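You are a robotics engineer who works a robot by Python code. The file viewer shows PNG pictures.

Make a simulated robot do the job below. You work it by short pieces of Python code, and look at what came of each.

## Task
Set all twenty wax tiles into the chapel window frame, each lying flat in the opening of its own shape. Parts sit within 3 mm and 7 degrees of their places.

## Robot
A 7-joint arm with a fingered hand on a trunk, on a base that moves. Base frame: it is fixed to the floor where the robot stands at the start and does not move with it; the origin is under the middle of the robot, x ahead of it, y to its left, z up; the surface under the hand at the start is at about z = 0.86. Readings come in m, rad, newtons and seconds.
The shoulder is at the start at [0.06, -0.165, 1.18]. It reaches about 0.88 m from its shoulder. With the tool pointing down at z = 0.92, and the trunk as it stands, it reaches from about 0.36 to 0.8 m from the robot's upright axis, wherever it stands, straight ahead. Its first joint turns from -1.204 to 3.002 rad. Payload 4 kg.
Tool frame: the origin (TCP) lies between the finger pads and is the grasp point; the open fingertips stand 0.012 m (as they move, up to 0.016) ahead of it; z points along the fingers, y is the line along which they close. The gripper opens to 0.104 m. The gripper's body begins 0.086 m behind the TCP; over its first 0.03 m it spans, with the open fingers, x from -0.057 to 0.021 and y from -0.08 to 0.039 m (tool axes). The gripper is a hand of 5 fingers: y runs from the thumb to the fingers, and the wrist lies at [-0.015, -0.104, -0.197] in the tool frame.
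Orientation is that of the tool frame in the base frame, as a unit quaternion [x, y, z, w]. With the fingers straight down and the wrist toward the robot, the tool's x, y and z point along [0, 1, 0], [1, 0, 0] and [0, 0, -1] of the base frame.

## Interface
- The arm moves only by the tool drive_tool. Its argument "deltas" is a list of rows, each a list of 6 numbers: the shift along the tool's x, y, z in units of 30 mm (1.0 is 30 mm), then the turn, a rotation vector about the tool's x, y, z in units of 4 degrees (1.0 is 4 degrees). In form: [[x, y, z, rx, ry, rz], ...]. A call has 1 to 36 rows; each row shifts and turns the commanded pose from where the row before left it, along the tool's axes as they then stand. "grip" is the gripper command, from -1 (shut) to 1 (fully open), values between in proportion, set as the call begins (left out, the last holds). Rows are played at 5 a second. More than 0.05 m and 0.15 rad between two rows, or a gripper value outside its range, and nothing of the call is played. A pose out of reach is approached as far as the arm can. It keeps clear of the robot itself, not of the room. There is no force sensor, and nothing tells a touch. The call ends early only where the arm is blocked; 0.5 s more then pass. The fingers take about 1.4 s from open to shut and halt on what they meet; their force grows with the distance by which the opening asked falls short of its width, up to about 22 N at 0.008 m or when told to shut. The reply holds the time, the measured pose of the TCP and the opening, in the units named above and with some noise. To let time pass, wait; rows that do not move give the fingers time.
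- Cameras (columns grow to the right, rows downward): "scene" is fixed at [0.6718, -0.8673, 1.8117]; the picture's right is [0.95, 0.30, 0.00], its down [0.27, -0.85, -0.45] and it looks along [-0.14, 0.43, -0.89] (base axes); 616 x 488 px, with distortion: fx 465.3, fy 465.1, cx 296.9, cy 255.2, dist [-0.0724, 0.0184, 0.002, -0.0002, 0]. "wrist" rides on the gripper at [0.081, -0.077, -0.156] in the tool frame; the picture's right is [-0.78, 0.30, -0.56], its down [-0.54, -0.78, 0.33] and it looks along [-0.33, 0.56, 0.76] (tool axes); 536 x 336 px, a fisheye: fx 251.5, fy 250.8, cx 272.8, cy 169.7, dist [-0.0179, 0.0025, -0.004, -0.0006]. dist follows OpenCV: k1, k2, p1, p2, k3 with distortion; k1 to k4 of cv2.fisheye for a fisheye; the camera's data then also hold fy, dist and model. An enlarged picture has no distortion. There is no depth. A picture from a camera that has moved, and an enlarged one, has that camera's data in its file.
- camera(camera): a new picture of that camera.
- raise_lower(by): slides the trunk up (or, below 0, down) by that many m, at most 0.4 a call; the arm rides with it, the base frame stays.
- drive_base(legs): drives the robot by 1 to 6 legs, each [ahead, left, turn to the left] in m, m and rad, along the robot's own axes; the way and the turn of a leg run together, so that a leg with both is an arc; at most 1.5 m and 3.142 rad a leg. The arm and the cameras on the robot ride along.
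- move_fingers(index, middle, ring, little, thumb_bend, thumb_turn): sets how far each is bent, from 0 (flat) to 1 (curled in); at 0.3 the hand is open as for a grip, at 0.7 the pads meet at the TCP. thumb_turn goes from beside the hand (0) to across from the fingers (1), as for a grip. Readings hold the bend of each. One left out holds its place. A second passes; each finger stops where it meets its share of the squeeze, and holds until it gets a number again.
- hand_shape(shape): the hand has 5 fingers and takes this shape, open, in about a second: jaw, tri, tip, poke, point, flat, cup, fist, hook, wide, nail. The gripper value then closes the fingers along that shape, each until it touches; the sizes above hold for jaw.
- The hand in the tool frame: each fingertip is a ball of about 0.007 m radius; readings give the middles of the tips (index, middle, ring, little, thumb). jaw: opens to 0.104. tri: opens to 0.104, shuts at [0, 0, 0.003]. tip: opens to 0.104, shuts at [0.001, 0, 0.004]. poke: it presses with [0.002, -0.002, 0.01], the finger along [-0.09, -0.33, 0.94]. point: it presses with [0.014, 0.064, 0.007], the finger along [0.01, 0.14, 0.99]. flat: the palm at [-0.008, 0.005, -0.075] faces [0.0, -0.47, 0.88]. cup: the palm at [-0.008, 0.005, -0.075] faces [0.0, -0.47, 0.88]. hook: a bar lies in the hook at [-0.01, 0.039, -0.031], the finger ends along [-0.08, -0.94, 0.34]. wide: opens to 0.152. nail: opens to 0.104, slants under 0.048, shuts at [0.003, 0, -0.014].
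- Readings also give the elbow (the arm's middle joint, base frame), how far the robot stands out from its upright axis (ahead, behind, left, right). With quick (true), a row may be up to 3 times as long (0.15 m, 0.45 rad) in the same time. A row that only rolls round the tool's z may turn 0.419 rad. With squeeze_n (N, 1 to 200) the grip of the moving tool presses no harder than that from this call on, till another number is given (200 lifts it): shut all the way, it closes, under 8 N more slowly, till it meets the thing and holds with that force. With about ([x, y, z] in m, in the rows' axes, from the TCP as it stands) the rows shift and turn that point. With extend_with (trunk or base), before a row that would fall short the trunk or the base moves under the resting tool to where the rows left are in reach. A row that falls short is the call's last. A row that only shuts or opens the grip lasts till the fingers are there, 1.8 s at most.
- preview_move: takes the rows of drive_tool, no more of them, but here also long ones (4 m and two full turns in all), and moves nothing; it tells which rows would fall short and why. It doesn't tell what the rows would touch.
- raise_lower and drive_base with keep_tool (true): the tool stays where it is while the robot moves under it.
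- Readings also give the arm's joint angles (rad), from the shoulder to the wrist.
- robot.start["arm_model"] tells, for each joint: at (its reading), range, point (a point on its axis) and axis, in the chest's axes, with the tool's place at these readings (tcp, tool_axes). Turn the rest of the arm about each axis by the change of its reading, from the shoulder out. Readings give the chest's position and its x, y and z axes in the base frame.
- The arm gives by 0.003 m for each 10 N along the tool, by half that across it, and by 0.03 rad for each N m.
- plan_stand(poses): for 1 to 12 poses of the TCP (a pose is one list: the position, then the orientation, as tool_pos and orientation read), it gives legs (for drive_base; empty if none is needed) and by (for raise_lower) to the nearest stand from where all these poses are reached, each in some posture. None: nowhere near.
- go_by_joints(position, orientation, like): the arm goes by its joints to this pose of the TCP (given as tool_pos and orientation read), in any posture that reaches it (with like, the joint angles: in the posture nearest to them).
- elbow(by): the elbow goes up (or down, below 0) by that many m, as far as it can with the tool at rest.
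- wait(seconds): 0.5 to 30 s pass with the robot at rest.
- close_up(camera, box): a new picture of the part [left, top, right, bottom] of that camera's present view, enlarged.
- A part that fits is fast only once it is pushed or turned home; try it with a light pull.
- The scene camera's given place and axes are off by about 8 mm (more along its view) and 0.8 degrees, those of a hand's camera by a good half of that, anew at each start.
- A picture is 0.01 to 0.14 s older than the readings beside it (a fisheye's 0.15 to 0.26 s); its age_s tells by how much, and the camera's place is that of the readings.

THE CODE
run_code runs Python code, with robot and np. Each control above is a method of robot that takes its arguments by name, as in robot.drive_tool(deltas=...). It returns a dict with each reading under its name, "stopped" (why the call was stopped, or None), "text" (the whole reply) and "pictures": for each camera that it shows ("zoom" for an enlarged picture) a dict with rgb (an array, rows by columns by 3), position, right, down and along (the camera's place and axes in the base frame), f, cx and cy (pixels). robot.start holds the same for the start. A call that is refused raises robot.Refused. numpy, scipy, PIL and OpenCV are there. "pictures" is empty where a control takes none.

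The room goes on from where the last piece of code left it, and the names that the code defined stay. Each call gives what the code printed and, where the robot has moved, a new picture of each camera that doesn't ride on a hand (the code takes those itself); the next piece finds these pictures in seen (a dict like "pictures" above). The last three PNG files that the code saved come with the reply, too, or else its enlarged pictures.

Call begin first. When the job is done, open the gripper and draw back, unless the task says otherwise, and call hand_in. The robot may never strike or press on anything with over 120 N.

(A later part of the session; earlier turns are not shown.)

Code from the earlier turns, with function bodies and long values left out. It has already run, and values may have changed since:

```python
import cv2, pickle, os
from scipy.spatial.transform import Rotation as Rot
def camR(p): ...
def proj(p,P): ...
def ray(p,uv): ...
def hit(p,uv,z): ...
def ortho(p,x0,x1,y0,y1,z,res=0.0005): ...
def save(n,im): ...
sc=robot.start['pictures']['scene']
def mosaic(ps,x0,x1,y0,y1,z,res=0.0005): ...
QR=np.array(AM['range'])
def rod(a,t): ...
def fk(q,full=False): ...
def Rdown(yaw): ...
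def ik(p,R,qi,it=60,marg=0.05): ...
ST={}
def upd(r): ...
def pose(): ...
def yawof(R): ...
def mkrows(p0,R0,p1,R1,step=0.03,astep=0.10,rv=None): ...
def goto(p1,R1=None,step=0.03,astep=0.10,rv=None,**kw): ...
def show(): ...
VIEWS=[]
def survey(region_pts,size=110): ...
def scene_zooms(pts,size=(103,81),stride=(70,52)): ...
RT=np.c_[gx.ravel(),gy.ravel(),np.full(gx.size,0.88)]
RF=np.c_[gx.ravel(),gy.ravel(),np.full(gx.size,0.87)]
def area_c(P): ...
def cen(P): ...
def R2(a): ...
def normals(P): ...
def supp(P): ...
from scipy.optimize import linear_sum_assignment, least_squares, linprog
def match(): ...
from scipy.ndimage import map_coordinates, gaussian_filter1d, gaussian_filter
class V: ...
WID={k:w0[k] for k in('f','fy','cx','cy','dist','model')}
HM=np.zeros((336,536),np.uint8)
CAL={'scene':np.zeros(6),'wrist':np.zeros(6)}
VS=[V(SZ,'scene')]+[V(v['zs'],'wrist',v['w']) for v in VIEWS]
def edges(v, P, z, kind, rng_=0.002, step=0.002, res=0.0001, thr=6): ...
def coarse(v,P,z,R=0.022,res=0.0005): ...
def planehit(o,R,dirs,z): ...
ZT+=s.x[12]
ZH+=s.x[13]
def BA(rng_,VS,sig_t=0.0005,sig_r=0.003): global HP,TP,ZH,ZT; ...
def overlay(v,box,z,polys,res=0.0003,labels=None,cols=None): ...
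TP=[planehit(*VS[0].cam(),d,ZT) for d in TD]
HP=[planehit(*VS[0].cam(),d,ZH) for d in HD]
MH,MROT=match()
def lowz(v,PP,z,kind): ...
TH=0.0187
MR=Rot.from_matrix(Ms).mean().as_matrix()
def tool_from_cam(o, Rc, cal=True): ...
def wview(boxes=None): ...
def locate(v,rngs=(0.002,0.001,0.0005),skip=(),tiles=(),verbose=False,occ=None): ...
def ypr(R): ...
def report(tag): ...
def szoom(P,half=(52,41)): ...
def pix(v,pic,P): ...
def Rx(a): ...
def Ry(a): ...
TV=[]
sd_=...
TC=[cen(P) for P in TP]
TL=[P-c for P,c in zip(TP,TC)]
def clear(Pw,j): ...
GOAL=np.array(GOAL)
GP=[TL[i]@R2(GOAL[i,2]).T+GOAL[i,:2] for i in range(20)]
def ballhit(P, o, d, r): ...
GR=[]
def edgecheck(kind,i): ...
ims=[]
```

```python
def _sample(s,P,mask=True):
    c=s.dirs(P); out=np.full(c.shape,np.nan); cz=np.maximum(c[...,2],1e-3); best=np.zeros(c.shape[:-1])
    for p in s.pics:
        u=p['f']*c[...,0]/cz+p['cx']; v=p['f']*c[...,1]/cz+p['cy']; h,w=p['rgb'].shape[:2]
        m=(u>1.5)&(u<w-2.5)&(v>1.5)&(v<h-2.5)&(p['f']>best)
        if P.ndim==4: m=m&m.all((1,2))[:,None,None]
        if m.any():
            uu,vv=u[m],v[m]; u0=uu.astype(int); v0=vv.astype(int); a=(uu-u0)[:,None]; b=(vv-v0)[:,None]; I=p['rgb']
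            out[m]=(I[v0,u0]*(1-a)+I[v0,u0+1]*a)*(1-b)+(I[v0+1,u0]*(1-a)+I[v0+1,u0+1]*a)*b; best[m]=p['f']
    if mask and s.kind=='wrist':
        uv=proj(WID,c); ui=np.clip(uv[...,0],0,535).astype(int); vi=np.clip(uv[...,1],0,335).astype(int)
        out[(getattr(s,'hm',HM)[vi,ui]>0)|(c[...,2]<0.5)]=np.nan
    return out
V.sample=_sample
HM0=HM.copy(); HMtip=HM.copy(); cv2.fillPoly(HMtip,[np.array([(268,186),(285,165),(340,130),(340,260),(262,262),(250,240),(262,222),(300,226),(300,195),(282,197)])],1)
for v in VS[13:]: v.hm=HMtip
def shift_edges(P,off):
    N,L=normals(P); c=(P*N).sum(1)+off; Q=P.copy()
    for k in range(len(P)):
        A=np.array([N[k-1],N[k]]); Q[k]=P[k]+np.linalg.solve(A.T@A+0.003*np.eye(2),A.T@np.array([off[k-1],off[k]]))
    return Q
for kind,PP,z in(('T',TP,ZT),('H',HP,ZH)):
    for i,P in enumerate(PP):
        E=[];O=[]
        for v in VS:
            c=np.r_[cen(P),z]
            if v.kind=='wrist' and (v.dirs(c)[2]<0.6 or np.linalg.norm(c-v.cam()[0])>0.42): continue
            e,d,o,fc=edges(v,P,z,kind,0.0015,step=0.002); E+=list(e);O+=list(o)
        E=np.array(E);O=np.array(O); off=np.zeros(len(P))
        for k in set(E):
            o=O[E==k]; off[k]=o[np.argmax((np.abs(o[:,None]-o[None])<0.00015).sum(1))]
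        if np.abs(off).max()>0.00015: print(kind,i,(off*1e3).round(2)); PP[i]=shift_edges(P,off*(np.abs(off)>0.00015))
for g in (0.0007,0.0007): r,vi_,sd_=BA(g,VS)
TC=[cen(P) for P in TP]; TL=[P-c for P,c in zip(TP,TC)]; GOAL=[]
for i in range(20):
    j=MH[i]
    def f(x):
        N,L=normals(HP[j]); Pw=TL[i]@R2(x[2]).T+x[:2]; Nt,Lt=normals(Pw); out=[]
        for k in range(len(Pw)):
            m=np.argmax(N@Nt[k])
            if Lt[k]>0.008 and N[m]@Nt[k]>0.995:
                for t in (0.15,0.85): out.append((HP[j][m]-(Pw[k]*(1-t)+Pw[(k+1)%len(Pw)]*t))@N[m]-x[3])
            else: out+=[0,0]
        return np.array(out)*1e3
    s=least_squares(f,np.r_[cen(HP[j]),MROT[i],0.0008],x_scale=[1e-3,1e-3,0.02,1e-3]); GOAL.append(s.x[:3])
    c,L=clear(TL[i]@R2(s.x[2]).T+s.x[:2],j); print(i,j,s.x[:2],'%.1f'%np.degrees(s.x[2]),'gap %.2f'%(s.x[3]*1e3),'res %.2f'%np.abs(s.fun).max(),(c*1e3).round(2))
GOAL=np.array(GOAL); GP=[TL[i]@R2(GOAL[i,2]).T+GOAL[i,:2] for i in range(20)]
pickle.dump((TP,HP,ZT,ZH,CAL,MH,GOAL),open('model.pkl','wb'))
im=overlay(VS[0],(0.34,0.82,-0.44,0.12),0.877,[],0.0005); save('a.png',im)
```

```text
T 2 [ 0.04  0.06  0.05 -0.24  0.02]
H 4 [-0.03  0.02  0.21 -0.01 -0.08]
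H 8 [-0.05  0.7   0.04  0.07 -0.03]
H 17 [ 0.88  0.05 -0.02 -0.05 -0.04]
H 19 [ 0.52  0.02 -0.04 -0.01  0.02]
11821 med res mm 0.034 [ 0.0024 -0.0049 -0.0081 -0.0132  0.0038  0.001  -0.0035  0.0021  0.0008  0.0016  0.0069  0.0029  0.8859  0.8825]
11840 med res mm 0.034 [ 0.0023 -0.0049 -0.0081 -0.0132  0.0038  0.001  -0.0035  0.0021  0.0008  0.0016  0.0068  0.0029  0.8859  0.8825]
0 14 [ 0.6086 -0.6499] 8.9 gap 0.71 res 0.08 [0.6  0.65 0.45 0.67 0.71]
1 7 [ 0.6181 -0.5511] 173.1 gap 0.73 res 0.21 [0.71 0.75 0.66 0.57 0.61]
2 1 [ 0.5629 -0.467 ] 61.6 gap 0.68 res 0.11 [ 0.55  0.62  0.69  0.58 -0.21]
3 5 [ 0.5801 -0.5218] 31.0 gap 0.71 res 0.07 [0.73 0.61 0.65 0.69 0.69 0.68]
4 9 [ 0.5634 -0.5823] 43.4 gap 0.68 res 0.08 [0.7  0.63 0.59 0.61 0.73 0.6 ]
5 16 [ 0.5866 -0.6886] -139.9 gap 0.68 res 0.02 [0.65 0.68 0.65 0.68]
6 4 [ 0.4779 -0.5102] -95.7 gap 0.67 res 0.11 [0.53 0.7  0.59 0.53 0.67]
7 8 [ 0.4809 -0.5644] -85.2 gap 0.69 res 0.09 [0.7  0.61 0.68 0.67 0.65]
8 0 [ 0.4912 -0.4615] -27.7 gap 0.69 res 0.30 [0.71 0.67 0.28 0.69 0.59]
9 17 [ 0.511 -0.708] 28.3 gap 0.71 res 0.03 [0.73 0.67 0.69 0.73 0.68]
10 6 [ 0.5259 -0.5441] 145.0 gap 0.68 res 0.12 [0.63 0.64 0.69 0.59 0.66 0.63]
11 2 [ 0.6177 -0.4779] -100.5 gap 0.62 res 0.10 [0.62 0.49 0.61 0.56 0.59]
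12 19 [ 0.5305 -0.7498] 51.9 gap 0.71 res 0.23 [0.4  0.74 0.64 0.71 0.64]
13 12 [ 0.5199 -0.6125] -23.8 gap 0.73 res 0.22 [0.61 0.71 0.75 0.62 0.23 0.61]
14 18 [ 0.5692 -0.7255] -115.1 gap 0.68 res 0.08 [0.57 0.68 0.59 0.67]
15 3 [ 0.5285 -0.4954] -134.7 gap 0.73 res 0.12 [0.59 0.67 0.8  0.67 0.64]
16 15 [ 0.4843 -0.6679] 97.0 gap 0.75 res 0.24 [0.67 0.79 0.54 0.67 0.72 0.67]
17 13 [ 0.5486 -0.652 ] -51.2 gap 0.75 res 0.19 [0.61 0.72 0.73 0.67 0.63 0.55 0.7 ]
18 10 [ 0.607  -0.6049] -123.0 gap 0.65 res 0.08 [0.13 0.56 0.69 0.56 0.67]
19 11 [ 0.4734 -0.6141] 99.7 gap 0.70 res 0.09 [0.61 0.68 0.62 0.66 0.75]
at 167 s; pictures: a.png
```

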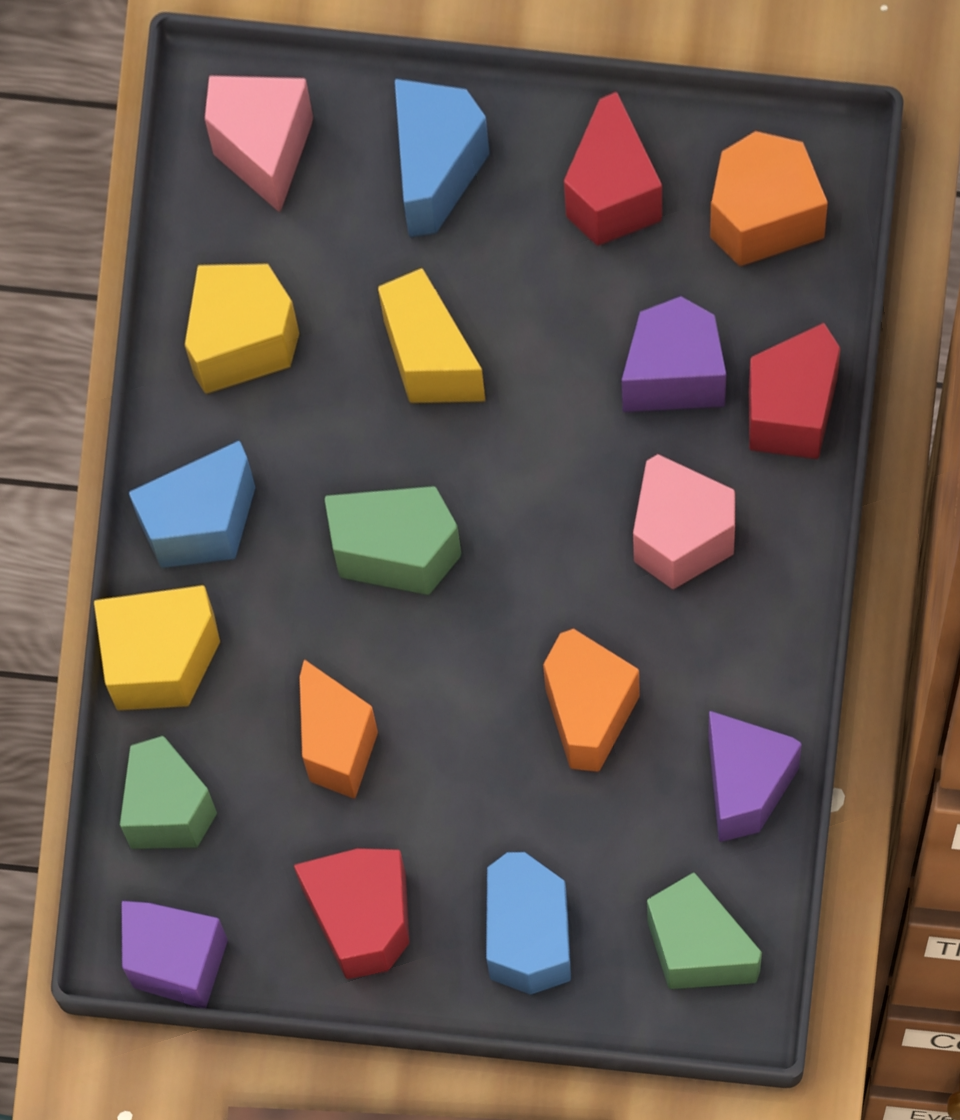

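```python
def shit(uv,z):
    d=ray(dict(sc,position=[0,0,0],right=[1,0,0],down=[0,1,0],along=[0,0,1]),np.array(uv,float)); return planehit(*VS[0].cam(),d,z)
print('table',shit([[323,77],[464,119],[140,392],[335,484]],0.864))
print('cab foot',shit([[385,358],[568,431]],0.0)); 
for z in (1.0,1.05,1.1,1.15): print(z,shit([[453,186],[483,97]],z).ravel())
p0,R0=pose()
rows=mkrows(p0,R0,np.array([0.6,-0.6,0.93]),Rdown(0),1,1)+[[0,0,0,0,0,10/4]]*17
r=robot.preview_move(deltas=rows); print(r)
```

```text
table [[ 0.4088  0.198 ]
 [ 0.8301  0.1613]
 [ 0.3097 -0.787 ]
 [ 0.7334 -0.8278]]
cab foot [[ 0.8516 -0.2932]
 [ 1.5825 -0.3606]]
1.0 [ 0.8117 -0.1915  0.8435  0.1057]
1.05 [ 0.8033 -0.2326  0.8332  0.0465]
1.1 [ 0.7949 -0.2737  0.8228 -0.0126]
1.15 [ 0.7865 -0.3147  0.8125 -0.0718]
{'stopped': None, 'text': 'would fall short: row 7, 8, 9, 10, 11, 12, 13, 14, 15, 16, 17, 18 (row 7: joint 1, 2 at its end (1 is at the shoulder); short by 0.001 m and 0.175 rad; another posture of the arm reaches the last pose; with extend_with the robot looks for a place from which the rows are in reach)\nfingertips at the last pose, as now bent (base frame): [[0.572, -0.605, 0.926], [0.6, -0.591, 0.978], [0.6, -0.575, 0.986], [0.599, -0.563, 0.992], [0.623, -0.596, 0.928]]', 'would fall short': 'row 7, 8, 9, 10, 11, 12, 13, 14, 15, 16, 17, 18 (row 7: joint 1, 2 at its end (1 is at the shoulder); short by 0.001 m and 0.175 rad; another posture of the arm reaches the last pose; with extend_with the robot looks for a place from which the rows are in reach)', 'fingertips at the last pose, as now bent (base frame)': [[0.572, -0.605, 0.926], [0.6, -0.591, 0.978], [0.6, -0.575, 0.986], [0.599, -0.563, 0.992], [0.623, -0.596, 0.928]], 'pictures': {}}
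at 167 s; pictures: scene
```

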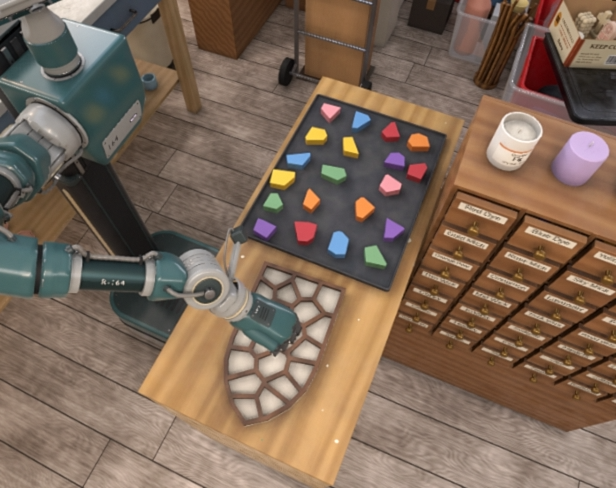

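```python
import re
upd(robot.drive_base(legs=[[0.06,0,0]])); upd(robot.raise_lower(by=0.10)); goto([0.55,-0.62,1.0],Rdown(0)); show()
def yawrange(xy,z=0.90,y0=0):
    out=[]
    for sg in (-1,1):
        p0,R0=pose(); rows=mkrows(p0,R0,np.r_[xy,z],Rdown(np.radians(y0)),1,3)+[[0,0,0,0,0,-sg*10/4]]*18
        r=robot.preview_move(deltas=rows); m=re.search(r'row (\d+)',r.get('would fall short','') or '')
        out.append(y0+sg*(int(m.group(1))-2)*10 if m else y0+sg*180)
        if m and int(m.group(1))==1: return None
    return out
for x in (0.42,0.48,0.55,0.62,0.72):
    print(x,[(y,yawrange([x+0.1*(y+0.3),y],y0=int(round(np.degrees(np.arctan2(y+0.5,x-0.1))/10)*10))) for y in (-0.8,-0.65,-0.5,-0.35,-0.2)])
```

```text
t 172.1 p [ 0.551  -0.6204  0.9979] yaw 0.2 tilt [-0.24 -0.08] w 0.0367 q [-0.925, 2.187, 0.463, 2.054, 0.836, -0.597, 1.384] base [0.056, -0.3327, -0.101] chest z 1.281
0.42 [(-0.8, [-150, 140]), (-0.65, [-70, 150]), (-0.5, None), (-0.35, None), (-0.2, None)]
0.48 [(-0.8, [-150, 140]), (-0.65, [-70, 120]), (-0.5, None), (-0.35, None), (-0.2, None)]
0.55 [(-0.8, [-110, 50]), (-0.65, [-50, 80]), (-0.5, None), (-0.35, None), (-0.2, None)]
0.62 [(-0.8, [-70, 20]), (-0.65, [-20, 20]), (-0.5, None), (-0.35, None), (-0.2, None)]
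0.72 [(-0.8, None), (-0.65, None), (-0.5, None), (-0.35, None), (-0.2, None)]
at 172 s; pictures: scene
```

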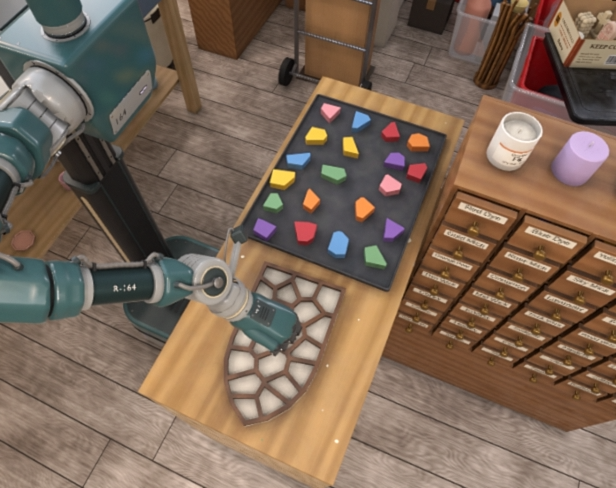

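```python
def ikm(p,R,qi,it=60,w=0.15):
    # IK that also pushes joints to the middle of their ranges
    q=qi.copy(); mid=QR.mean(1); half=(QR[:,1]-QR[:,0])/2
    for k in range(it):
        pp,RR,pts,axs=fk(q,True)
        e=np.r_[p-pp,0.3*Rot.from_matrix(R@RR.T).as_rotvec()]
        J=np.r_[np.cross(axs,pp-pts).T,0.3*axs.T]; Jp=J.T@np.linalg.inv(J@J.T+1e-4*np.eye(6))
        g=-(np.exp((q-QR[:,1])/0.25)-np.exp((QR[:,0]-q)/0.25))*(1.0 if k<it-8 else 0)
        dq=Jp@e+(g-Jp@(J@g))*0.5
        dq*=min(1,0.3/(np.abs(dq).max()+1e-9)); q=np.clip(q+dq,QR[:,0],QR[:,1])
    pp,RR,pts,axs=fk(q,True); e=np.r_[p-pp,0.3*Rot.from_matrix(R@RR.T).as_rotvec()]
    return q,(np.minimum(q-QR[:,0],QR[:,1]-q).min() if np.linalg.norm(e)<1e-3 else -1),pts[3]
seeds={'A':np.array([-0.6,2.0,0.5,1.8,1.3,-0.9,0.9]),'B':np.array([1.5,0.9,-1.6,1.6,1.0,-0.9,0.5])}
for ch in (1.2,1.32):
  for xy in [(0.42,-0.16),(0.52,-0.16),(0.66,-0.16),(0.5,-0.36),(0.5,0.05)]:
    for n,sd0 in seeds.items():
        q,m,el=ikm(np.r_[xy,0.89-ch],Rdown(0),sd0); res={0:(m,el)}; qq=q.copy()
        for sg in (-1,1):
            q=qq.copy()
            for yaw in range(20,181,20):
                q,m,el=ikm(np.r_[xy,0.89-ch],Rdown(np.radians(sg*yaw)),q,25); res[sg*yaw]=(m,el)
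        print(ch,xy,n,' '.join(('%2d'%min(9,res[y][0]*10) if res[y][0]>0.02 else ' .')+('v' if res[y][1][2]+ch<1.0 and res[y][0]>0.02 else ' ') for y in range(-180,181,20)),qq.round(1),'elz %.2f'%(res[0][1][2]+ch))
```

```text
1.2 (0.42, -0.16) A  .   .   .   .   .   .   .   .   0   1   1   2   2   2   1   0   .   .   .  [-1.   2.3  0.4  2.4  0.4 -0.9  2. ] elz 1.31
1.2 (0.42, -0.16) B  .   .   .   .   .   1   2   1   1   1   1   2   3   5   6   6   5   4   3  [ 1.1  1.2 -1.5  2.4  0.5 -1.3  1.4] elz 1.14
1.2 (0.52, -0.16) A  .   .   .   .   .   .   .   .   0   0   1   1   1   0   .   .   .   .   .  [-1.1  2.4  0.5  2.1  0.7 -0.7  1.8] elz 1.31
1.2 (0.52, -0.16) B  .   .   .   .   1   3   3   3   4   4   5   6   7   8   7   5   4   3   2  [ 1.2  1.  -1.5  2.1  0.7 -1.2  1.2] elz 1.13
1.2 (0.66, -0.16) A  .   .   .   .   .   .   .   .   .   .   .   .   .   .   .   .   .   .   .  [-1.2  2.6  0.6  1.5  1.1 -0.5  1.4] elz 1.31
1.2 (0.66, -0.16) B  .   .   .   1   2   3   4   5   7   9   9   9   9   7   4   .   .   .   .  [ 1.3  0.8 -1.5  1.5  0.9 -1.   0.9] elz 1.13
1.2 (0.5, -0.36) A  .   .   .   .   0   1   1   2   3   4   3   3   2   1   .   .   .   .   .  [-0.7  2.   0.2  1.9  0.9 -0.4  1.1] elz 1.28
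1.2 (0.5, -0.36) B  .   .   0   2   2   3   4   5   5   6   7   8   8   7   4   3   2   1   0  [ 1.1  1.5 -1.4  1.9  1.  -0.7  0.7] elz 1.18
1.2 (0.5, 0.05) A  .   .   .   .   .   .   .   .   .   .   .   .   .   .   .   .   .   .   .  [-1.2  2.6  1.   2.   0.8 -1.1  2. ] elz 1.31
1.2 (0.5, 0.05) B  .   .   .   .   .   1   3   3   4   5   5   5   6   8   9   7   5   4   2  [ 1.4  0.4 -1.8  1.9  0.7 -1.4  1.7] elz 1.15
1.32 (0.42, -0.16) A  .   .   .   .   .   .   .   .   .   .   .   .   .   .   .   .   .   .   .  [-1.2  2.6  0.3  2.2  0.1 -1.   2.5] elz 1.42
1.32 (0.42, -0.16) B  .   .   .   .   .   1   1   3   3   3   3   4   5   7   8   8   6   5   4  [ 0.8  1.1 -1.5  2.2  0.2 -1.1  1.4] elz 1.19
1.32 (0.52, -0.16) A  .   .   .   .   .   .   .   .   .   .   .   .   .   .   .   .   .   .   .  [-1.2  2.6  0.4  1.9  0.3 -0.7  2.3] elz 1.42
1.32 (0.52, -0.16) B  .   .   .   .   1   2   3   4   6   6   6   7   9   9   8   6   4   3   3  [ 0.9  0.9 -1.5  1.9  0.4 -1.   1.3] elz 1.19
1.32 (0.66, -0.16) A  .   .   .   .   .   .   .   .   .   .   .   .   .   .   .   .   .   .   .  [-1.2  2.6  0.5  1.4  0.6 -0.4  2. ] elz 1.42
1.32 (0.66, -0.16) B  .   .   .   .   3   4   5   6   9   9   9   9   8   4   .   .   .   .   .  [ 1.1  0.7 -1.4  1.3  0.7 -0.8  1. ] elz 1.18
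1.32 (0.5, -0.36) A  .   .   .   .   .   .   .   .   .   .   .   .   .   .   .   .   .   .   .  [-1.2  2.2  0.2  1.7 -0.2 -0.3  2.3] elz 1.39
1.32 (0.5, -0.36) B  .   .   1   3   3   4   6   7   7   7   9   8   7   8   5   4   3   1   .  [ 0.9  1.3 -1.5  1.7  0.7 -0.5  0.9] elz 1.25
1.32 (0.5, 0.05) A  .   .   .   .   .   .   .   .   .   .   .   .   .   .   .   .   .   .   .  [-1.2  2.6  0.8  2.   0.5 -1.1  2.3] elz 1.43
1.32 (0.5, 0.05) B  .   .   .   .   0   2   2   3   4   6   7   7   8   9   8   7   6   4   3  [ 1.   0.4 -1.6  1.8  0.3 -1.4  1.5] elz 1.14
at 172 s; pictures: none, as the robot has not moved
```

```python
def chestT():
    return np.array(ST['chest position']),np.array(ST['chest axes']).T
def to_chest(p,R):
    c,A=chestT(); return A.T@(np.array(p)-c),A.T@R
pS=np.array([0.38,-0.90,1.15]); RS=Rdown(np.radians(-10))
goto(pS,RS); show()
qa=np.array(ST['joint angles']); qb,m,el=ikm(*to_chest(pS,RS),np.array([0.9,1.4,-1.2,1.8,0.7,-0.7,0.9])); print(qb,m)
c,A=chestT()
for t in np.linspace(0,1,7):
    p,R,pts,_=fk(qa+(qb-qa)*t,True); print(c+A@p,c+A@pts[3])
```

```text
t 175.3 p [ 0.3765 -0.8991  1.1505] yaw -9.8 tilt [0.03 0.32] w 0.0367 q [0.641, 2.149, -0.892, 1.857, 2.08, -0.661, -0.169] base [0.056, -0.3327, -0.101] chest z 1.2814
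[ 1.2322  1.9598 -1.1612  1.8367  1.7309 -0.9828 -0.0221] 0.6058476742339542
[ 0.3769 -0.8952  1.1532] [-0.0227 -0.7888  1.4272]
[ 0.3731 -0.8967  1.1517] [-0.031  -0.7936  1.4096]
[ 0.3712 -0.8978  1.1501] [-0.0367 -0.7983  1.3918]
[ 0.3711 -0.8985  1.1488] [-0.0399 -0.8029  1.3742]
[ 0.3726 -0.899   1.1481] [-0.0406 -0.8074  1.3571]
[ 0.3756 -0.8995  1.1484] [-0.0389 -0.8118  1.3409]
[ 0.38 -0.9   1.15] [-0.0351 -0.816   1.3258]
at 175 s; pictures: scene
```

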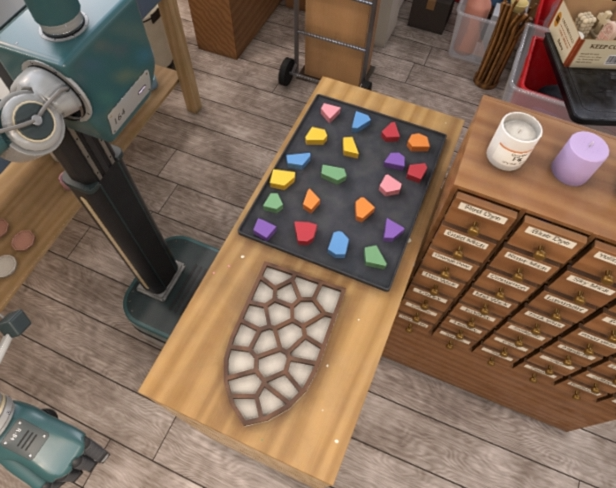

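```python
def quat(R): return [float(a) for a in Rot.from_matrix(R).as_quat()]
upd(robot.go_by_joints(position=[float(a) for a in pS],orientation=quat(RS),like=[float(a) for a in qb])); show()
upd(robot.elbow(by=-0.12)); show(); print(ST['elbow'])
goto([0.55,-0.62,1.0],Rdown(0)); show(); print(ST['elbow'])
for x in (0.42,0.48,0.55,0.62,0.72):
    print(x,[(y,yawrange([x+0.1*(y+0.3),y],y0=int(round(np.degrees(np.arctan2(y+0.5,x-0.1))/10)*10))) for y in (-0.8,-0.65,-0.5,-0.35,-0.2)])
```

```text
t 177.0 p [ 0.3798 -0.9     1.1498] yaw -10.0 tilt [ 0.16 -0.01] w 0.0367 q [1.194, 1.976, -1.134, 1.859, 1.737, -0.962, -0.01] base [0.056, -0.3327, -0.101] chest z 1.2816
t 179.3 p [ 0.3797 -0.9001  1.1493] yaw -10.0 tilt [0. 0.] w 0.0367 q [2.215, 1.923, -1.782, 1.855, 1.463, -1.365, 0.005] base [0.056, -0.3327, -0.101] chest z 1.2774
[-0.0094, -0.8216, 1.2122]
t 182.5 p [ 0.5504 -0.6204  1.001 ] yaw 0.0 tilt [-0.16  0.  ] w 0.0367 q [1.866, 1.171, -2.162, 2.063, 0.923, -0.838, 1.082] base [0.056, -0.3327, -0.101] chest z 1.2735
[0.2103, -0.8275, 1.3034]
0.42 [(-0.8, [-220, 140]), (-0.65, [-110, 150]), (-0.5, [-80, 180]), (-0.35, [-70, 210]), (-0.2, [-70, 220])]
0.48 [(-0.8, [-220, 140]), (-0.65, [-120, 160]), (-0.5, [-100, 180]), (-0.35, [-80, 200]), (-0.2, [-90, 220])]
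0.55 [(-0.8, [-210, 150]), (-0.65, [-130, 160]), (-0.5, [-110, 180]), (-0.35, [-100, 200]), (-0.2, [-80, 160])]
0.62 [(-0.8, [-180, 100]), (-0.65, [-200, 160]), (-0.5, [-130, 180]), (-0.35, [-150, 170]), (-0.2, [-60, 120])]
0.72 [(-0.8, [-120, 50]), (-0.65, [-130, 80]), (-0.5, [-110, 100]), (-0.35, [-80, 90]), (-0.2, [-20, 70])]
at 183 s; pictures: scene
```

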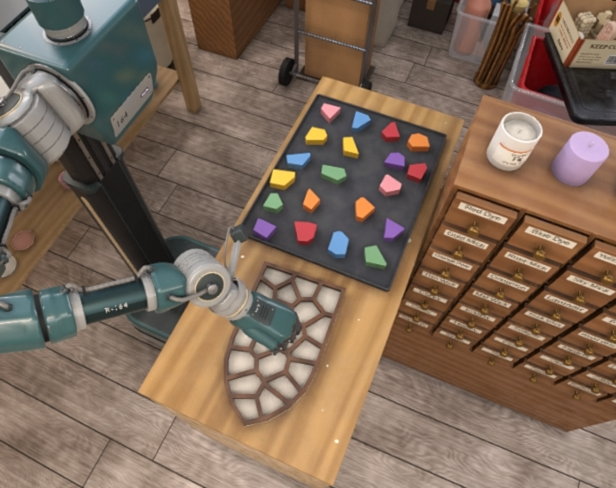

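```python
def pdist(P,X):
    X=np.atleast_2d(X); A=P; B=np.roll(P,-1,0); d=B-A
    t=np.clip(((X[:,None]-A)*d).sum(-1)/(d*d).sum(-1),0,1); D=np.linalg.norm(X[:,None]-A-t[...,None]*d,axis=-1).min(1)
    N,_=normals(P); ins=(((X[:,None]-A)*N).sum(-1)<0).all(1); return np.where(ins,-D,D)
TRAY=np.array([(0.366,-0.3785),(0.74,-0.4175),(0.7915,0.075),(0.4175,0.1135)])
def wrapd(a): return (a+180)%360-180
CAND=[]
for i in range(20):
    C=[]
    for th in np.radians(np.arange(0,360,3)):
        d=np.array([np.cos(th),np.sin(th)]); n=np.array([-d[1],d[0]])
        for off in np.arange(-0.008,0.0081,0.001):
            a=ballhit(TL[i],n*off,d,0.0065); b=ballhit(TL[i],n*off,-d,0.0065)
            if a is None or b is None or min(a[2],b[2])<0.004: continue
            an=np.degrees(np.arccos(np.clip([a[1]@d,-b[1]@d],-1,1))).max(); mar=min(a[2],b[2])
            if an>27: continue
            yp=wrapd(np.degrees(th)); yq=yp+np.degrees(GOAL[i,2]); far=TC[i][0]-0.1*(TC[i][1]+0.3)
            lo,hi=(-45,80) if far>0.66 else ((-90,130) if far>0.58 else (-80,165))
            if not lo<=yp<=hi: continue
            if not -115<=yq<=150:
                yq=wrapd(yq)
                if not -115<=yq<=150: continue
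            fi=n*off+d*a[0]; ft=n*off-d*b[0]
            def foot(op): return [(np.array([fi,fi+d*op,fi+d*(op+0.003)]),0.0075),(np.array([ft,ft-d*op]),0.009)]
            tb=set(); rim=0
            for X,r in foot(0.005):
                X=X+TC[i]
                for k in range(20):
                    if k!=i and np.linalg.norm(TC[k]-TC[i])<0.11 and pdist(TP[k],X).min()<r+0.001: tb.add(k)
                if pdist(TRAY,X[:2]).max()>-0.011: rim=1
            fb=[]
            for X,r in foot(0.003):
                X=X@R2(GOAL[i,2]).T+GOAL[i,:2]
                fb.append({k for k in range(20) if k!=i and np.linalg.norm(GOAL[k,:2]-GOAL[i,:2])<0.1 and pdist(GP[k],X).min()<r})
            cost=(an/15)**2+(off/0.004)**2+max(0,0.008-mar)/0.002+1.5*rim+0.3*(yp/120)**4+0.3*((yq-15)/120)**4
            C.append(dict(i=i,yp=yp,yq=yq,off=off,an=an,mar=mar,c=(fi+ft)/2,w=a[0]+b[0]-0.013,tb=tb,fi=fb[0],ft=fb[1],rim=rim,cost=cost))
    CAND.append(C)
def mask(s): return sum(1<<k for k in s)
RED=[]
for C in CAND:
    b={}
    for g in C:
        key=(mask(g['tb']),mask(g['fi']),mask(g['ft']))
        if key not in b or g['cost']<b[key]['cost']: b[key]=g
    RED.append([(k,g['cost'],g) for k,g in b.items()])
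print([len(r) for r in RED])
from functools import lru_cache
def bestg(i,done):
    best=(99,None)
    for (tb,fi,ft),c,g in RED[i]:
        c=c+(20 if tb&~done else 0)+(4 if fi&done else 0)+(5 if ft&done else 0)-(2 if (fi&done and ft&done) else 0)
        if c<best[0]: best=(c,g)
    return best
# exact search over subsets with a beam
def plan_order(done0=0):
    beam={done0:(0,[])}
    for n in range(20-bin(done0).count('1')):
        nb={}
        for done,(c,o) in beam.items():
            for i in range(20):
                if done>>i&1: continue
                cc=c+bestg(i,done)[0]; k=done|1<<i
                if k not in nb or cc<nb[k][0]: nb[k]=(cc,o+[i])
        def h(k): return nb[k][0]+sum(min(c+(4 if fi&k else 0)+(5 if ft&k else 0)-(2 if (fi&k and ft&k) else 0) for (tb,fi,ft),c,g in RED[i]) for i in range(20) if not k>>i&1)
        beam={k:nb[k] for k in sorted(nb,key=h)[:300]}
    return list(beam.values())[0]
tot,ORDER=plan_order(); print(tot); done=0; PLAN={}
for i in ORDER:
    c,g=bestg(i,done); PLAN[i]=g
    print('T%d H%d cost %.1f yp %.0f yq %.0f an %.0f off %.0f mar %.0f w %.0f rim %d'%(i,MH[i],c,g['yp'],g['yq'],g['an'],g['off']*1e3,g['mar']*1e3,g['w']*1e3,g['rim']),'tray',[k for k in g['tb'] if not done>>k&1],'index',[k for k in g['fi'] if done>>k&1],'thumb',[k for k in g['ft'] if done>>k&1]); done|=1<<i
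```

```text
[2, 2, 3, 4, 5, 3, 4, 3, 5, 4, 2, 4, 2, 5, 1, 5, 3, 6, 1, 2]
43.85355555823033
T18 H10 cost 0.9 yp 30 yq -93 an 12 off 0 mar 9 w 38 rim 0 tray [] index [] thumb []
T5 H16 cost 0.8 yp 27 yq -113 an 10 off 0 mar 14 w 30 rim 0 tray [] index [] thumb []
T12 H19 cost 0.5 yp -9 yq 43 an 11 off 0 mar 9 w 33 rim 0 tray [] index [] thumb []
T14 H18 cost 3.7 yp 78 yq -37 an 26 off -3 mar 8 w 45 rim 0 tray [] index [] thumb []
T10 H6 cost 0.9 yp -3 yq 142 an 7 off 2 mar 9 w 48 rim 0 tray [] index [] thumb []
T9 H17 cost 1.5 yp 12 yq 40 an 17 off 2 mar 8 w 60 rim 0 tray [] index [] thumb []
T19 H11 cost 0.4 yp -9 yq 91 an 9 off 0 mar 15 w 44 rim 0 tray [] index [] thumb []
T6 H4 cost 0.7 yp 102 yq 6 an 9 off 1 mar 8 w 38 rim 0 tray [] index [] thumb []
T15 H3 cost 0.9 yp 102 yq -33 an 10 off 1 mar 8 w 43 rim 0 tray [] index [] thumb []
T8 H0 cost 3.1 yp 36 yq 8 an 11 off 3 mar 4 w 62 rim 0 tray [] index [] thumb []
T4 H9 cost 0.1 yp -12 yq 31 an 3 off 1 mar 8 w 48 rim 0 tray [] index [] thumb []
T1 H7 cost 2.7 yp 165 yq -22 an 19 off 0 mar 13 w 37 rim 0 tray [] index [] thumb []
T11 H2 cost 0.2 yp 96 yq -5 an 3 off 0 mar 11 w 44 rim 0 tray [] index [] thumb []
T2 H1 cost 1.2 yp 39 yq 101 an 13 off -2 mar 8 w 41 rim 0 tray [] index [] thumb []
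T3 H5 cost 8.4 yp 33 yq 64 an 12 off -3 mar 8 w 51 rim 0 tray [] index [11] thumb [4]
T13 H12 cost 0.9 yp -39 yq -63 an 12 off 2 mar 9 w 44 rim 0 tray [] index [] thumb []
T7 H8 cost 9.0 yp -6 yq -91 an 7 off -1 mar 9 w 40 rim 1 tray [] index [19] thumb [6]
T0 H14 cost 0.3 yp -12 yq -3 an 8 off 1 mar 9 w 44 rim 0 tray [] index [] thumb []
T16 H15 cost 0.6 yp -78 yq 19 an 2 off -2 mar 7 w 52 rim 0 tray [] index [] thumb []
T17 H13 cost 7.1 yp 0 yq -51 an 3 off 0 mar 17 w 39 rim 0 tray [] index [5] thumb [13]
at 183 s; pictures: none, as the robot has not moved
```

```python
PLACED={}   # tile -> measured polygon (top face) in the frame
ONTRAY=set(range(20))
def Rz(a): return Rot.from_euler('z',a).as_matrix()
def prism_samples(i,pc,Rt,o,step=0.002):
    P=TL[i]; N,L=normals(P); n=len(P); ol=(o-pc)@Rt; S=[]
    fc=[((ol[:2]-P[k])@N[k])/np.linalg.norm(ol) for k in range(n)]
    for k in range(n):
        a,b=P[k],P[(k+1)%n]; m=int((L[k]-0.003)/step)
        if m>=1:
            for t in (0.0015+(np.arange(m)+.5)/m*(L[k]-0.003))/L[k]:
                q=a+t*(b-a); e=np.r_[(b-a)/L[k],0]
                if fc[k]<0 or fc[k]>0.08: S.append((np.r_[q,0],e,np.r_[N[k],0],0))
                if fc[k]>0.12: S.append((np.r_[q,-TH],e,np.r_[0,0,-1.],1))
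        if (fc[k]>0.05 and fc[k-1]<-0.02) or (fc[k]<-0.02 and fc[k-1]>0.05):
            out=N[k-1] if fc[k]>0 else N[k]
            for z in np.arange(0.003,TH-0.002,step*1.5): S.append((np.r_[a,-z],np.r_[0,0,1.],np.r_[out,0],2))
    return [np.array(x) for x in zip(*S)]
def chroma(I): return I/(I.sum(-1,keepdims=True)+1e-6)
def fit_tile(v,i,pc,Rt,rngs=(0.003,0.0015,0.0007,0.0005),prior=(0.01,0.15),zmin=-1,types=(0,1,2),flat=False):
    # pc = centre of the top face, Rt = rotation from the tray pose; both in the frame of v.cam()
    o,Rc=v.cam(); p0,R0=pc.copy(),Rt.copy()
    col=np.nanmedian(v.sample(pc+np.array([[a,b,0] for a in(-.005,0,.005) for b in(-.005,0,.005)])@Rt.T,False),0); ch=chroma(col)
    for g in rngs:
        X,E,O,K=prism_samples(i,pc,Rt,o); W=pc+X@Rt.T; k=(W[:,2]>zmin)&np.isin(K,types); X,E,O,K,W=X[k],E[k],O[k],K[k],W[k]
        Ew=E@Rt.T; vd=W-o; vd/=np.linalg.norm(vd,axis=1,keepdims=True); n=np.cross(Ew,vd); n/=np.linalg.norm(n,axis=1,keepdims=True); n*=np.sign((n*(O@Rt.T)).sum(1))[:,None]
        res=0.0001; s=np.arange(-g-0.001,g+0.001+1e-9,res)
        I=v.sample(W[:,None,None]+s[None,:,None,None]*n[:,None,None]+np.array([-.0006,0,.0006])[None,None,:,None]*Ew[:,None,None],False).mean(2)
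        ok=~np.isnan(I).any((1,2)); I=np.nan_to_num(I); G=np.linalg.norm(gaussian_filter1d(I,2.5,axis=1,order=1),axis=-1)*10
        inside=np.roll(I,7,axis=1); dch=np.linalg.norm(chroma(inside)-ch,axis=-1); dcol=np.linalg.norm(inside-col,axis=-1)/np.linalg.norm(col)
        good=np.where((K==0)[:,None],(dcol<0.17)&(dch<0.05),(dch<0.5*np.linalg.norm(ch-1/3)+0.02)&(inside.sum(-1)<col.sum()*0.97))
        pk=(G>=np.roll(G,1,1))&(G>=np.roll(G,-1,1))&good; Gm=(G*pk)[:,10:-10]; j=Gm.argmax(1)+10; ar=np.arange(len(j)); ok&=Gm.max(1)>12
        den=G[ar,j-1]-2*G[ar,j]+G[ar,j+1]; off=s[j]+res*np.clip(0.5*(G[ar,j-1]-G[ar,j+1])/np.where(den==0,-1,den),-1,1)
        m=W+off[:,None]*n-o; npl=np.cross(Ew,m); npl/=np.linalg.norm(npl,axis=1,keepdims=True); npl*=np.sign((npl*n).sum(1))[:,None]
        Xk,nk,Kk=X[ok],npl[ok],K[ok]; wt=np.where(Kk==0,1,0.5)
        def ap(x): return pc+x[:3],Rot.from_rotvec(x[3:]).as_matrix()@Rt
        def f(x):
            p,R=ap(x); dp=(p-p0)/prior[0]; dr=Rot.from_matrix(R@R0.T).as_rotvec()/prior[1]
            return np.r_[((p+Xk@R.T-o)*nk).sum(1)*wt/max(0.0001,g/8),dp,dr]
        def ff(x): return f(np.r_[x[0],x[1],0,0,0,x[2]])
        if flat: sol=least_squares(ff,np.zeros(3),loss='cauchy',x_scale=[1e-3,1e-3,.02]); x=np.r_[sol.x[:2],0,0,0,sol.x[2]]
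        else: sol=least_squares(f,np.zeros(6),loss='cauchy',x_scale=[1e-3]*3+[.02]*3); x=sol.x
        pc,Rt=ap(x)
    r=((pc+Xk@Rt.T-o)*nk).sum(1)*1e3
    return pc,Rt,dict(n=[(int((np.abs(r[Kk==k])<0.2).sum()),int((K==k).sum())) for k in range(3)],med=round(float(np.median(np.abs(r))),3))
def draw(v,i=None,pc=None,Rt=None,holes=(),pic=0,scale=1):
    p=v.pics[pic]; im=p['rgb'].copy()
    def pl(P,c): cv2.polylines(im,[np.round(pix(v,p,P)*16).astype(np.int32)],True,c,1,cv2.LINE_AA,4)
    for j in holes: pl(np.c_[HP[j],np.full(len(HP[j]),ZH)],(0,255,255))
    if i is not None:
        pl(pc+np.c_[TL[i],np.zeros(len(TL[i]))]@Rt.T,(0,0,255)); pl(pc+np.c_[TL[i],np.full(len(TL[i]),-TH)]@Rt.T,(255,255,255))
    return im
def tilt(R): return np.degrees([np.arctan2(R[1,0],R[0,0]),R[0,2],R[1,2]])
def gval(w): return float(np.clip((w-0.052)/0.052,-1,1))
BOX=[[205,150,320,265],[140,110,270,240],[140,200,270,330],[230,80,360,210],[50,100,190,240],[150,20,290,160]]
def rel(dp,dR=np.eye(3),R=None,about=None,**kw):
    R=pose()[1] if R is None else R
    rows=mkrows(np.zeros(3),R,np.array(dp,float),dR@R,step=0.012,astep=0.06)
    r=upd(robot.drive_tool(deltas=rows,**kw)); return r
def settle(t=0.5): upd(robot.wait(seconds=t))
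i=12; g=PLAN[i]; c=TC[i]+g['c']
goto([c[0],c[1],0.98],Rdown(np.radians(g['yp'])),grip=gval(g['w']+0.014)); goto([c[0],c[1],ZT+0.025],Rdown(np.radians(g['yp'])),step=0.015); settle(); show()
v=wview(BOX); v.hm=HMtip; p,R=locate(v,(0.003,0.0015,0.0007),tiles=ONTRAY); print(v.q,p,ypr(R),'target',c)
pc,Rt,q=fit_tile(v,i,np.r_[TC[i],ZT],np.eye(3)); print((pc-np.r_[TC[i],ZT])*1e3,tilt(Rt),q)
save('a.png',draw(v,i,pc,Rt))
```

```text
t 187.7 p [ 0.5098 -0.247   0.9113] yaw -9.2 tilt [0. 0.] w 0.0435 q [1.435, 0.052, -1.993, 1.824, 0.705, -1.466, 2.058] base [0.056, -0.3327, -0.101] chest z 1.2856
(223, 0.055, 172) [ 0.5095 -0.2466  0.9118] [-8.9731 -0.008   0.0183] target [ 0.508 -0.246]
[-0.2789 -2.7582  4.7634] [0.319  7.53   4.4647] {'n': [(7, 46), (1, 20), (1, 10)], 'med': 0.06}
at 188 s; pictures: scene, a.png
```

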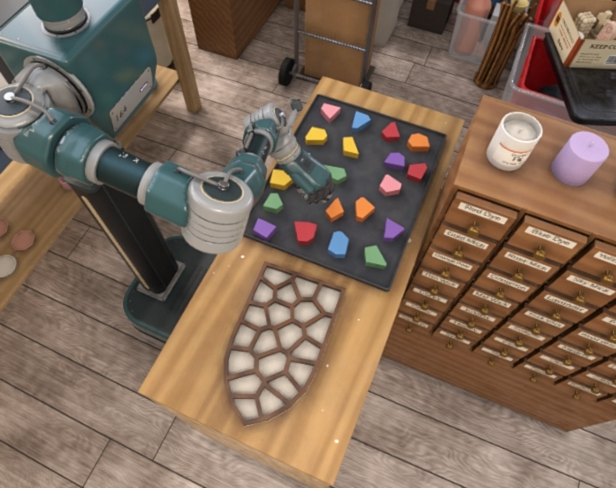

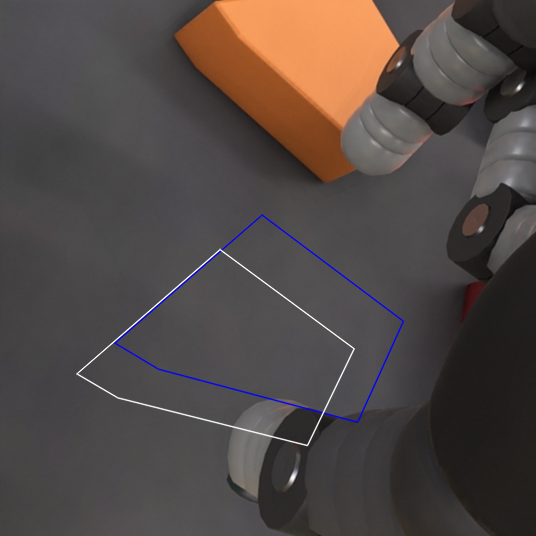

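```python
p,R=pose(); goto([p[0],p[1],1.0],R,step=0.02); show(); goto([0.47,-0.55,1.05],R); show(); settle()
def sview(pts): return V(scene_zooms(pts),'scene')
vs=sview(RT); save('a.png',overlay(vs,(0.35,0.81,-0.44,0.13),ZT,TP,0.0005,list(range(20))))
```

```text
t 189.9 p [ 0.5087 -0.2475  0.9993] yaw -8.4 tilt [0.09 0.07] w 0.0435 q [1.599, 0.094, -1.85, 1.944, 0.885, -1.552, 1.997] base [0.056, -0.3327, -0.101] chest z 1.2805
t 192.5 p [ 0.4663 -0.5484  1.0496] yaw -9.3 tilt [-0.06  0.25] w 0.0435 q [1.798, 1.159, -1.967, 2.44, 0.826, -1.276, 1.499] base [0.056, -0.3327, -0.101] chest z 1.2829
at 193 s; pictures: scene, a.png
```

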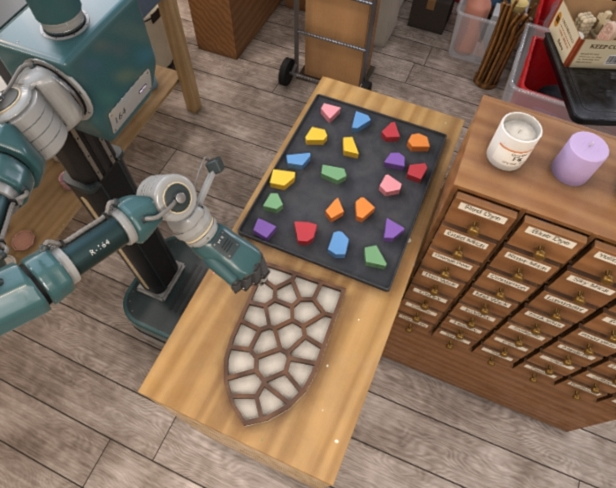

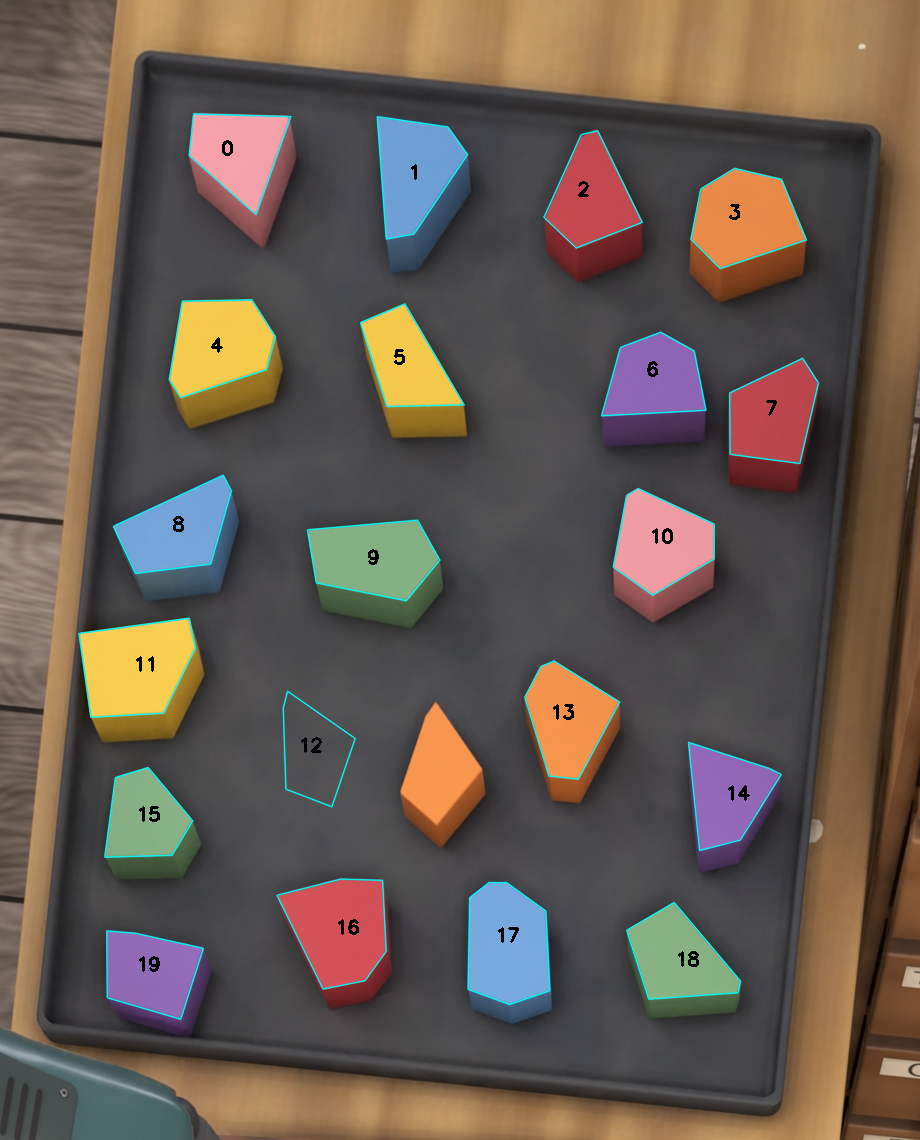

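```python
TA=[0.0]*20
def set_tile(i,xy,a):
    TC[i]=np.array(xy[:2],float); TA[i]=float(a); TP[i]=TL[i]@R2(a).T+TC[i]
def search_tile(v,i,c,z,R=0.015,angs=range(-180,180,4)):
    res=0.0005; h=0.045+R; X,Y=np.meshgrid(np.arange(-h,h,res)+c[0],np.arange(-h,h,res)+c[1])
    I=np.nan_to_num(v.sample(np.stack([X,Y,np.full_like(X,z)],-1),False)); n=I.shape[0]; col=np.median(I[n//2-4:n//2+4,n//2-4:n//2+4].reshape(-1,3),0)
    B=(np.linalg.norm(I-col,axis=-1)<0.12*np.linalg.norm(col)).astype(np.float32); best=(-9,)
    for a in np.radians(list(angs)):
        M=np.zeros((180,180),np.uint8); cv2.fillPoly(M,[np.round((TL[i]@R2(a).T)/res+90).astype(np.int32)],1); M2=cv2.dilate(M,np.ones((13,13),np.uint8))
        S=cv2.matchTemplate(B,((2.0*M-M2)/M.sum()).astype(np.float32),cv2.TM_CCORR); y,x=np.unravel_index(S.argmax(),S.shape)
        if S.max()>best[0]: best=(S.max(),np.array([X[0,x+90],Y[y+90,0]]),a)
    return best
b=search_tile(vs,12,(0.571,-0.255),ZT); print(b)
pc,Rt,q=fit_tile(vs,12,np.r_[b[1],ZT],Rz(b[2]),flat=True); print(pc,tilt(Rt),q); set_tile(12,pc,np.arctan2(Rt[1,0],Rt[0,0]))
# accuracy test of the free 6-DoF tracker on earlier hand-camera views
for vi,i in ((1,16),(1,17),(1,19),(3,9),(5,4),(5,5),(12,16),(9,18),(4,10),(6,2)):
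    pc,Rt,q=fit_tile(VS[vi],i,np.r_[TC[i],ZT]+[0.001,0.001,0.001],Rz(0.02)); print(vi,i,((pc-np.r_[TC[i],ZT])*1e3).round(2),tilt(Rt).round(2),q)
```

```text
(np.float32(0.93588346), array([ 0.5695, -0.254 ]), np.float64(-0.3490658503988659))
[ 0.5692 -0.2536  0.8859] [-20.5086   0.       0.    ] {'n': [(65, 65), (26, 26), (10, 10)], 'med': 0.032}
1 16 [-0.13  0.01  0.71] [-0.06  0.01  0.52] {'n': [(71, 78), (24, 24), (0, 10)], 'med': 0.028}
1 17 [-0.32 -0.03  0.64] [ 0.15  0.66 -0.2 ] {'n': [(63, 64), (24, 25), (10, 10)], 'med': 0.048}
1 19 [0.21 0.1  2.37] [ 0.12 -1.81  1.35] {'n': [(46, 53), (0, 0), (0, 0)], 'med': 0.015}
3 9 [-0.07  0.02  0.15] [ 0.02  0.21 -0.01] {'n': [(78, 78), (32, 32), (5, 10)], 'med': 0.014}
5 4 [-0.08  0.02  0.71] [-0.12  0.12 -0.37] {'n': [(55, 55), (0, 0), (0, 0)], 'med': 0.024}
5 5 [ 0.18  0.04 -0.58] [-0.11 -0.14  0.31] {'n': [(73, 74), (20, 20), (5, 10)], 'med': 0.009}
12 16 [-0.14 -0.01  0.52] [-0.26 -0.55  1.28] {'n': [(71, 78), (26, 33), (8, 10)], 'med': 0.051}
9 18 [-0.03 -0.03  0.05] [ 0.03  0.16 -0.23] {'n': [(72, 73), (27, 36), (5, 10)], 'med': 0.037}
4 10 [-0.03  0.02  0.06] [-0.02  0.17 -0.26] {'n': [(58, 59), (17, 17), (7, 10)], 'med': 0.025}
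6 2 [ 0.14  0.05 -0.28] [ 0.25  0.51 -0.37] {'n': [(57, 71), (30, 30), (5, 10)], 'med': 0.033}
at 193 s; pictures: none, as the robot has not moved
```

```python
HEAD=-0.101; B0=np.array([0.056,-0.3327]); EA=np.array([np.cos(HEAD),np.sin(HEAD)]); EL=np.array([-EA[1],EA[0]])
print('dolly',shit([[286,72],[370,90]],0.05))
def stand_for(xy,lo=-0.36,hi=-0.08,want=-0.2):
    bx,by,h=ST['robot x, y, heading']; b=np.array([bx,by]); lat=(np.array(xy)-b)@EL
    if lo<=lat<=hi: return
    s=float(np.clip((np.array(xy)-B0)@EL-want,-0.15,0.55)); d=B0+s*EL-b
    d=R2(-h)@d; r=upd(robot.drive_base(legs=[[float(d[0]),float(d[1]),float(HEAD-h) if abs(HEAD-h)>0.01 else 0.0]]))
    assert not r.get('stopped')
CURYAW=[np.degrees(yawof(pose()[1]))]
def transit(p1,yaw,**kw):
    p0,R0=pose(); y0=np.degrees(yawof(R0)); y0=CURYAW[0]+wrapd(y0-CURYAW[0]); R1=Rdown(np.radians(yaw)); p1=np.array(p1,float)
    n=int(max(1,np.ceil(np.linalg.norm(p1-p0)/0.028),np.ceil(abs(yaw-y0)/6)))
    E=Rot.from_matrix(R0@Rdown(np.radians(y0)).T).as_rotvec(); rows=[]; pp,RR=p0,R0
    for k in range(1,n+1):
        t=k/n; pn=p0+(p1-p0)*t; Rn=Rot.from_rotvec(E*(1-t)).as_matrix()@Rdown(np.radians(y0+(yaw-y0)*t))
        rows+=mkrows(pp,RR,pn,Rn,1,1); pp,RR=pn,Rn
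    for k in range(0,len(rows),36):
        pv=robot.preview_move(deltas=rows[k:k+36])
        if 'row' in str(pv.get('would fall short','')): raise RuntimeError('preview: '+pv['text'])
        r=upd(robot.drive_tool(deltas=rows[k:k+36],**kw)); assert not r.get('stopped')
    CURYAW[0]=yaw; p,R=pose(); assert np.linalg.norm(p-p1)<0.008,('short',p,p1)
def trunk(by):
    r=upd(robot.raise_lower(by=float(by))); assert not r.get('stopped'); settle()
def look_tray(i,boxes=BOX):
    v=wview(boxes); v.hm=HMtip; p,R=tool_from_cam(*v.cam())
    try:
        p,R=locate(v,(0.002,0.001,0.0006),tiles=[k for k in ONTRAY],skip=[MH[k] for k in PLACED])
        if v.q[2]<40: raise ValueError
    except Exception as e:
        v.d=np.zeros(6); p,R=tool_from_cam(*v.cam()); v.q=None
    return v,p,R
def approach(i,gd=0.0045,op=0.005):
    g=PLAN[i]; upd(robot.hand_shape(shape='tip')) if ST['shape']!='tip' else None
    p,R=pose()
    if p[2]<0.97: transit([p[0],p[1],0.98],CURYAW[0])
    stand_for(TC[i]); yaw=g['yp']+np.degrees(TA[i]); c=TC[i]+R2(TA[i])@g['c']
    transit([c[0],c[1],0.98],yaw,grip=gval(g['w']+2*op)); transit([c[0],c[1],ZT+0.024],yaw); settle()
    for it in range(4):
        v,p,R=look_tray(i); pc,Rt,q=fit_tile(v,i,np.r_[TC[i],ZT],Rz(TA[i]),flat=True)
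        if q['n'][0][0]<0.5*q['n'][0][1] or np.linalg.norm(pc[:2]-TC[i])>0.003:
            save('a.png',draw(v,i,pc,Rt)); raise RuntimeError('tile not where expected %s %s'%(pc,q))
        a=np.arctan2(Rt[1,0],Rt[0,0]); c=pc[:2]+R2(a)@g['c']; Rg=Rdown(np.radians(g['yp'])+a)
        e=np.r_[c,ZT+0.018]-(p+R[:,2]*0.0); dR=Rg@R.T; er=np.degrees(Rot.from_matrix(dR).as_rotvec())
        print(' approach err',(e*1e3).round(2),er.round(2),v.q,q['n'],'w',ST['grip_width'])
        if np.linalg.norm(e[:2])<0.0007 and np.abs(er).max()<0.8: break
        rel(e,dR,R); settle()
    set_tile(i,pc,a)
    return v,p,R,pc,Rt
i=12; v,p,R,pc,Rt=approach(i); show(); save('a.png',draw(v,i,pc,Rt))
```

```text
dolly [[-0.0214  1.079 ]
 [ 0.4509  1.0845]]
Traceback (most recent call last):
  File "code31", line 50, in <module>
    i=12; v,p,R,pc,Rt=approach(i); show(); save('a.png',draw(v,i,pc,Rt))
                      ~~~~~~~~^^^
  File "code31", line 42, in approach
    save('a.png',draw(v,i,pc,Rt)); raise RuntimeError('tile not where expected %s %s'%(pc,q))
                                   ^^^^^^^^^^^^^^^^^^^^^^^^^^^^^^^^^^^^^^^^^^^^^^^^^^^^^^^^^^
RuntimeError: tile not where expected [ 0.5692 -0.2535  0.8859] {'n': [(28, 65), (34, 39), (5, 10)], 'med': 0.026}
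at 199 s; pictures: scene, a.png
```

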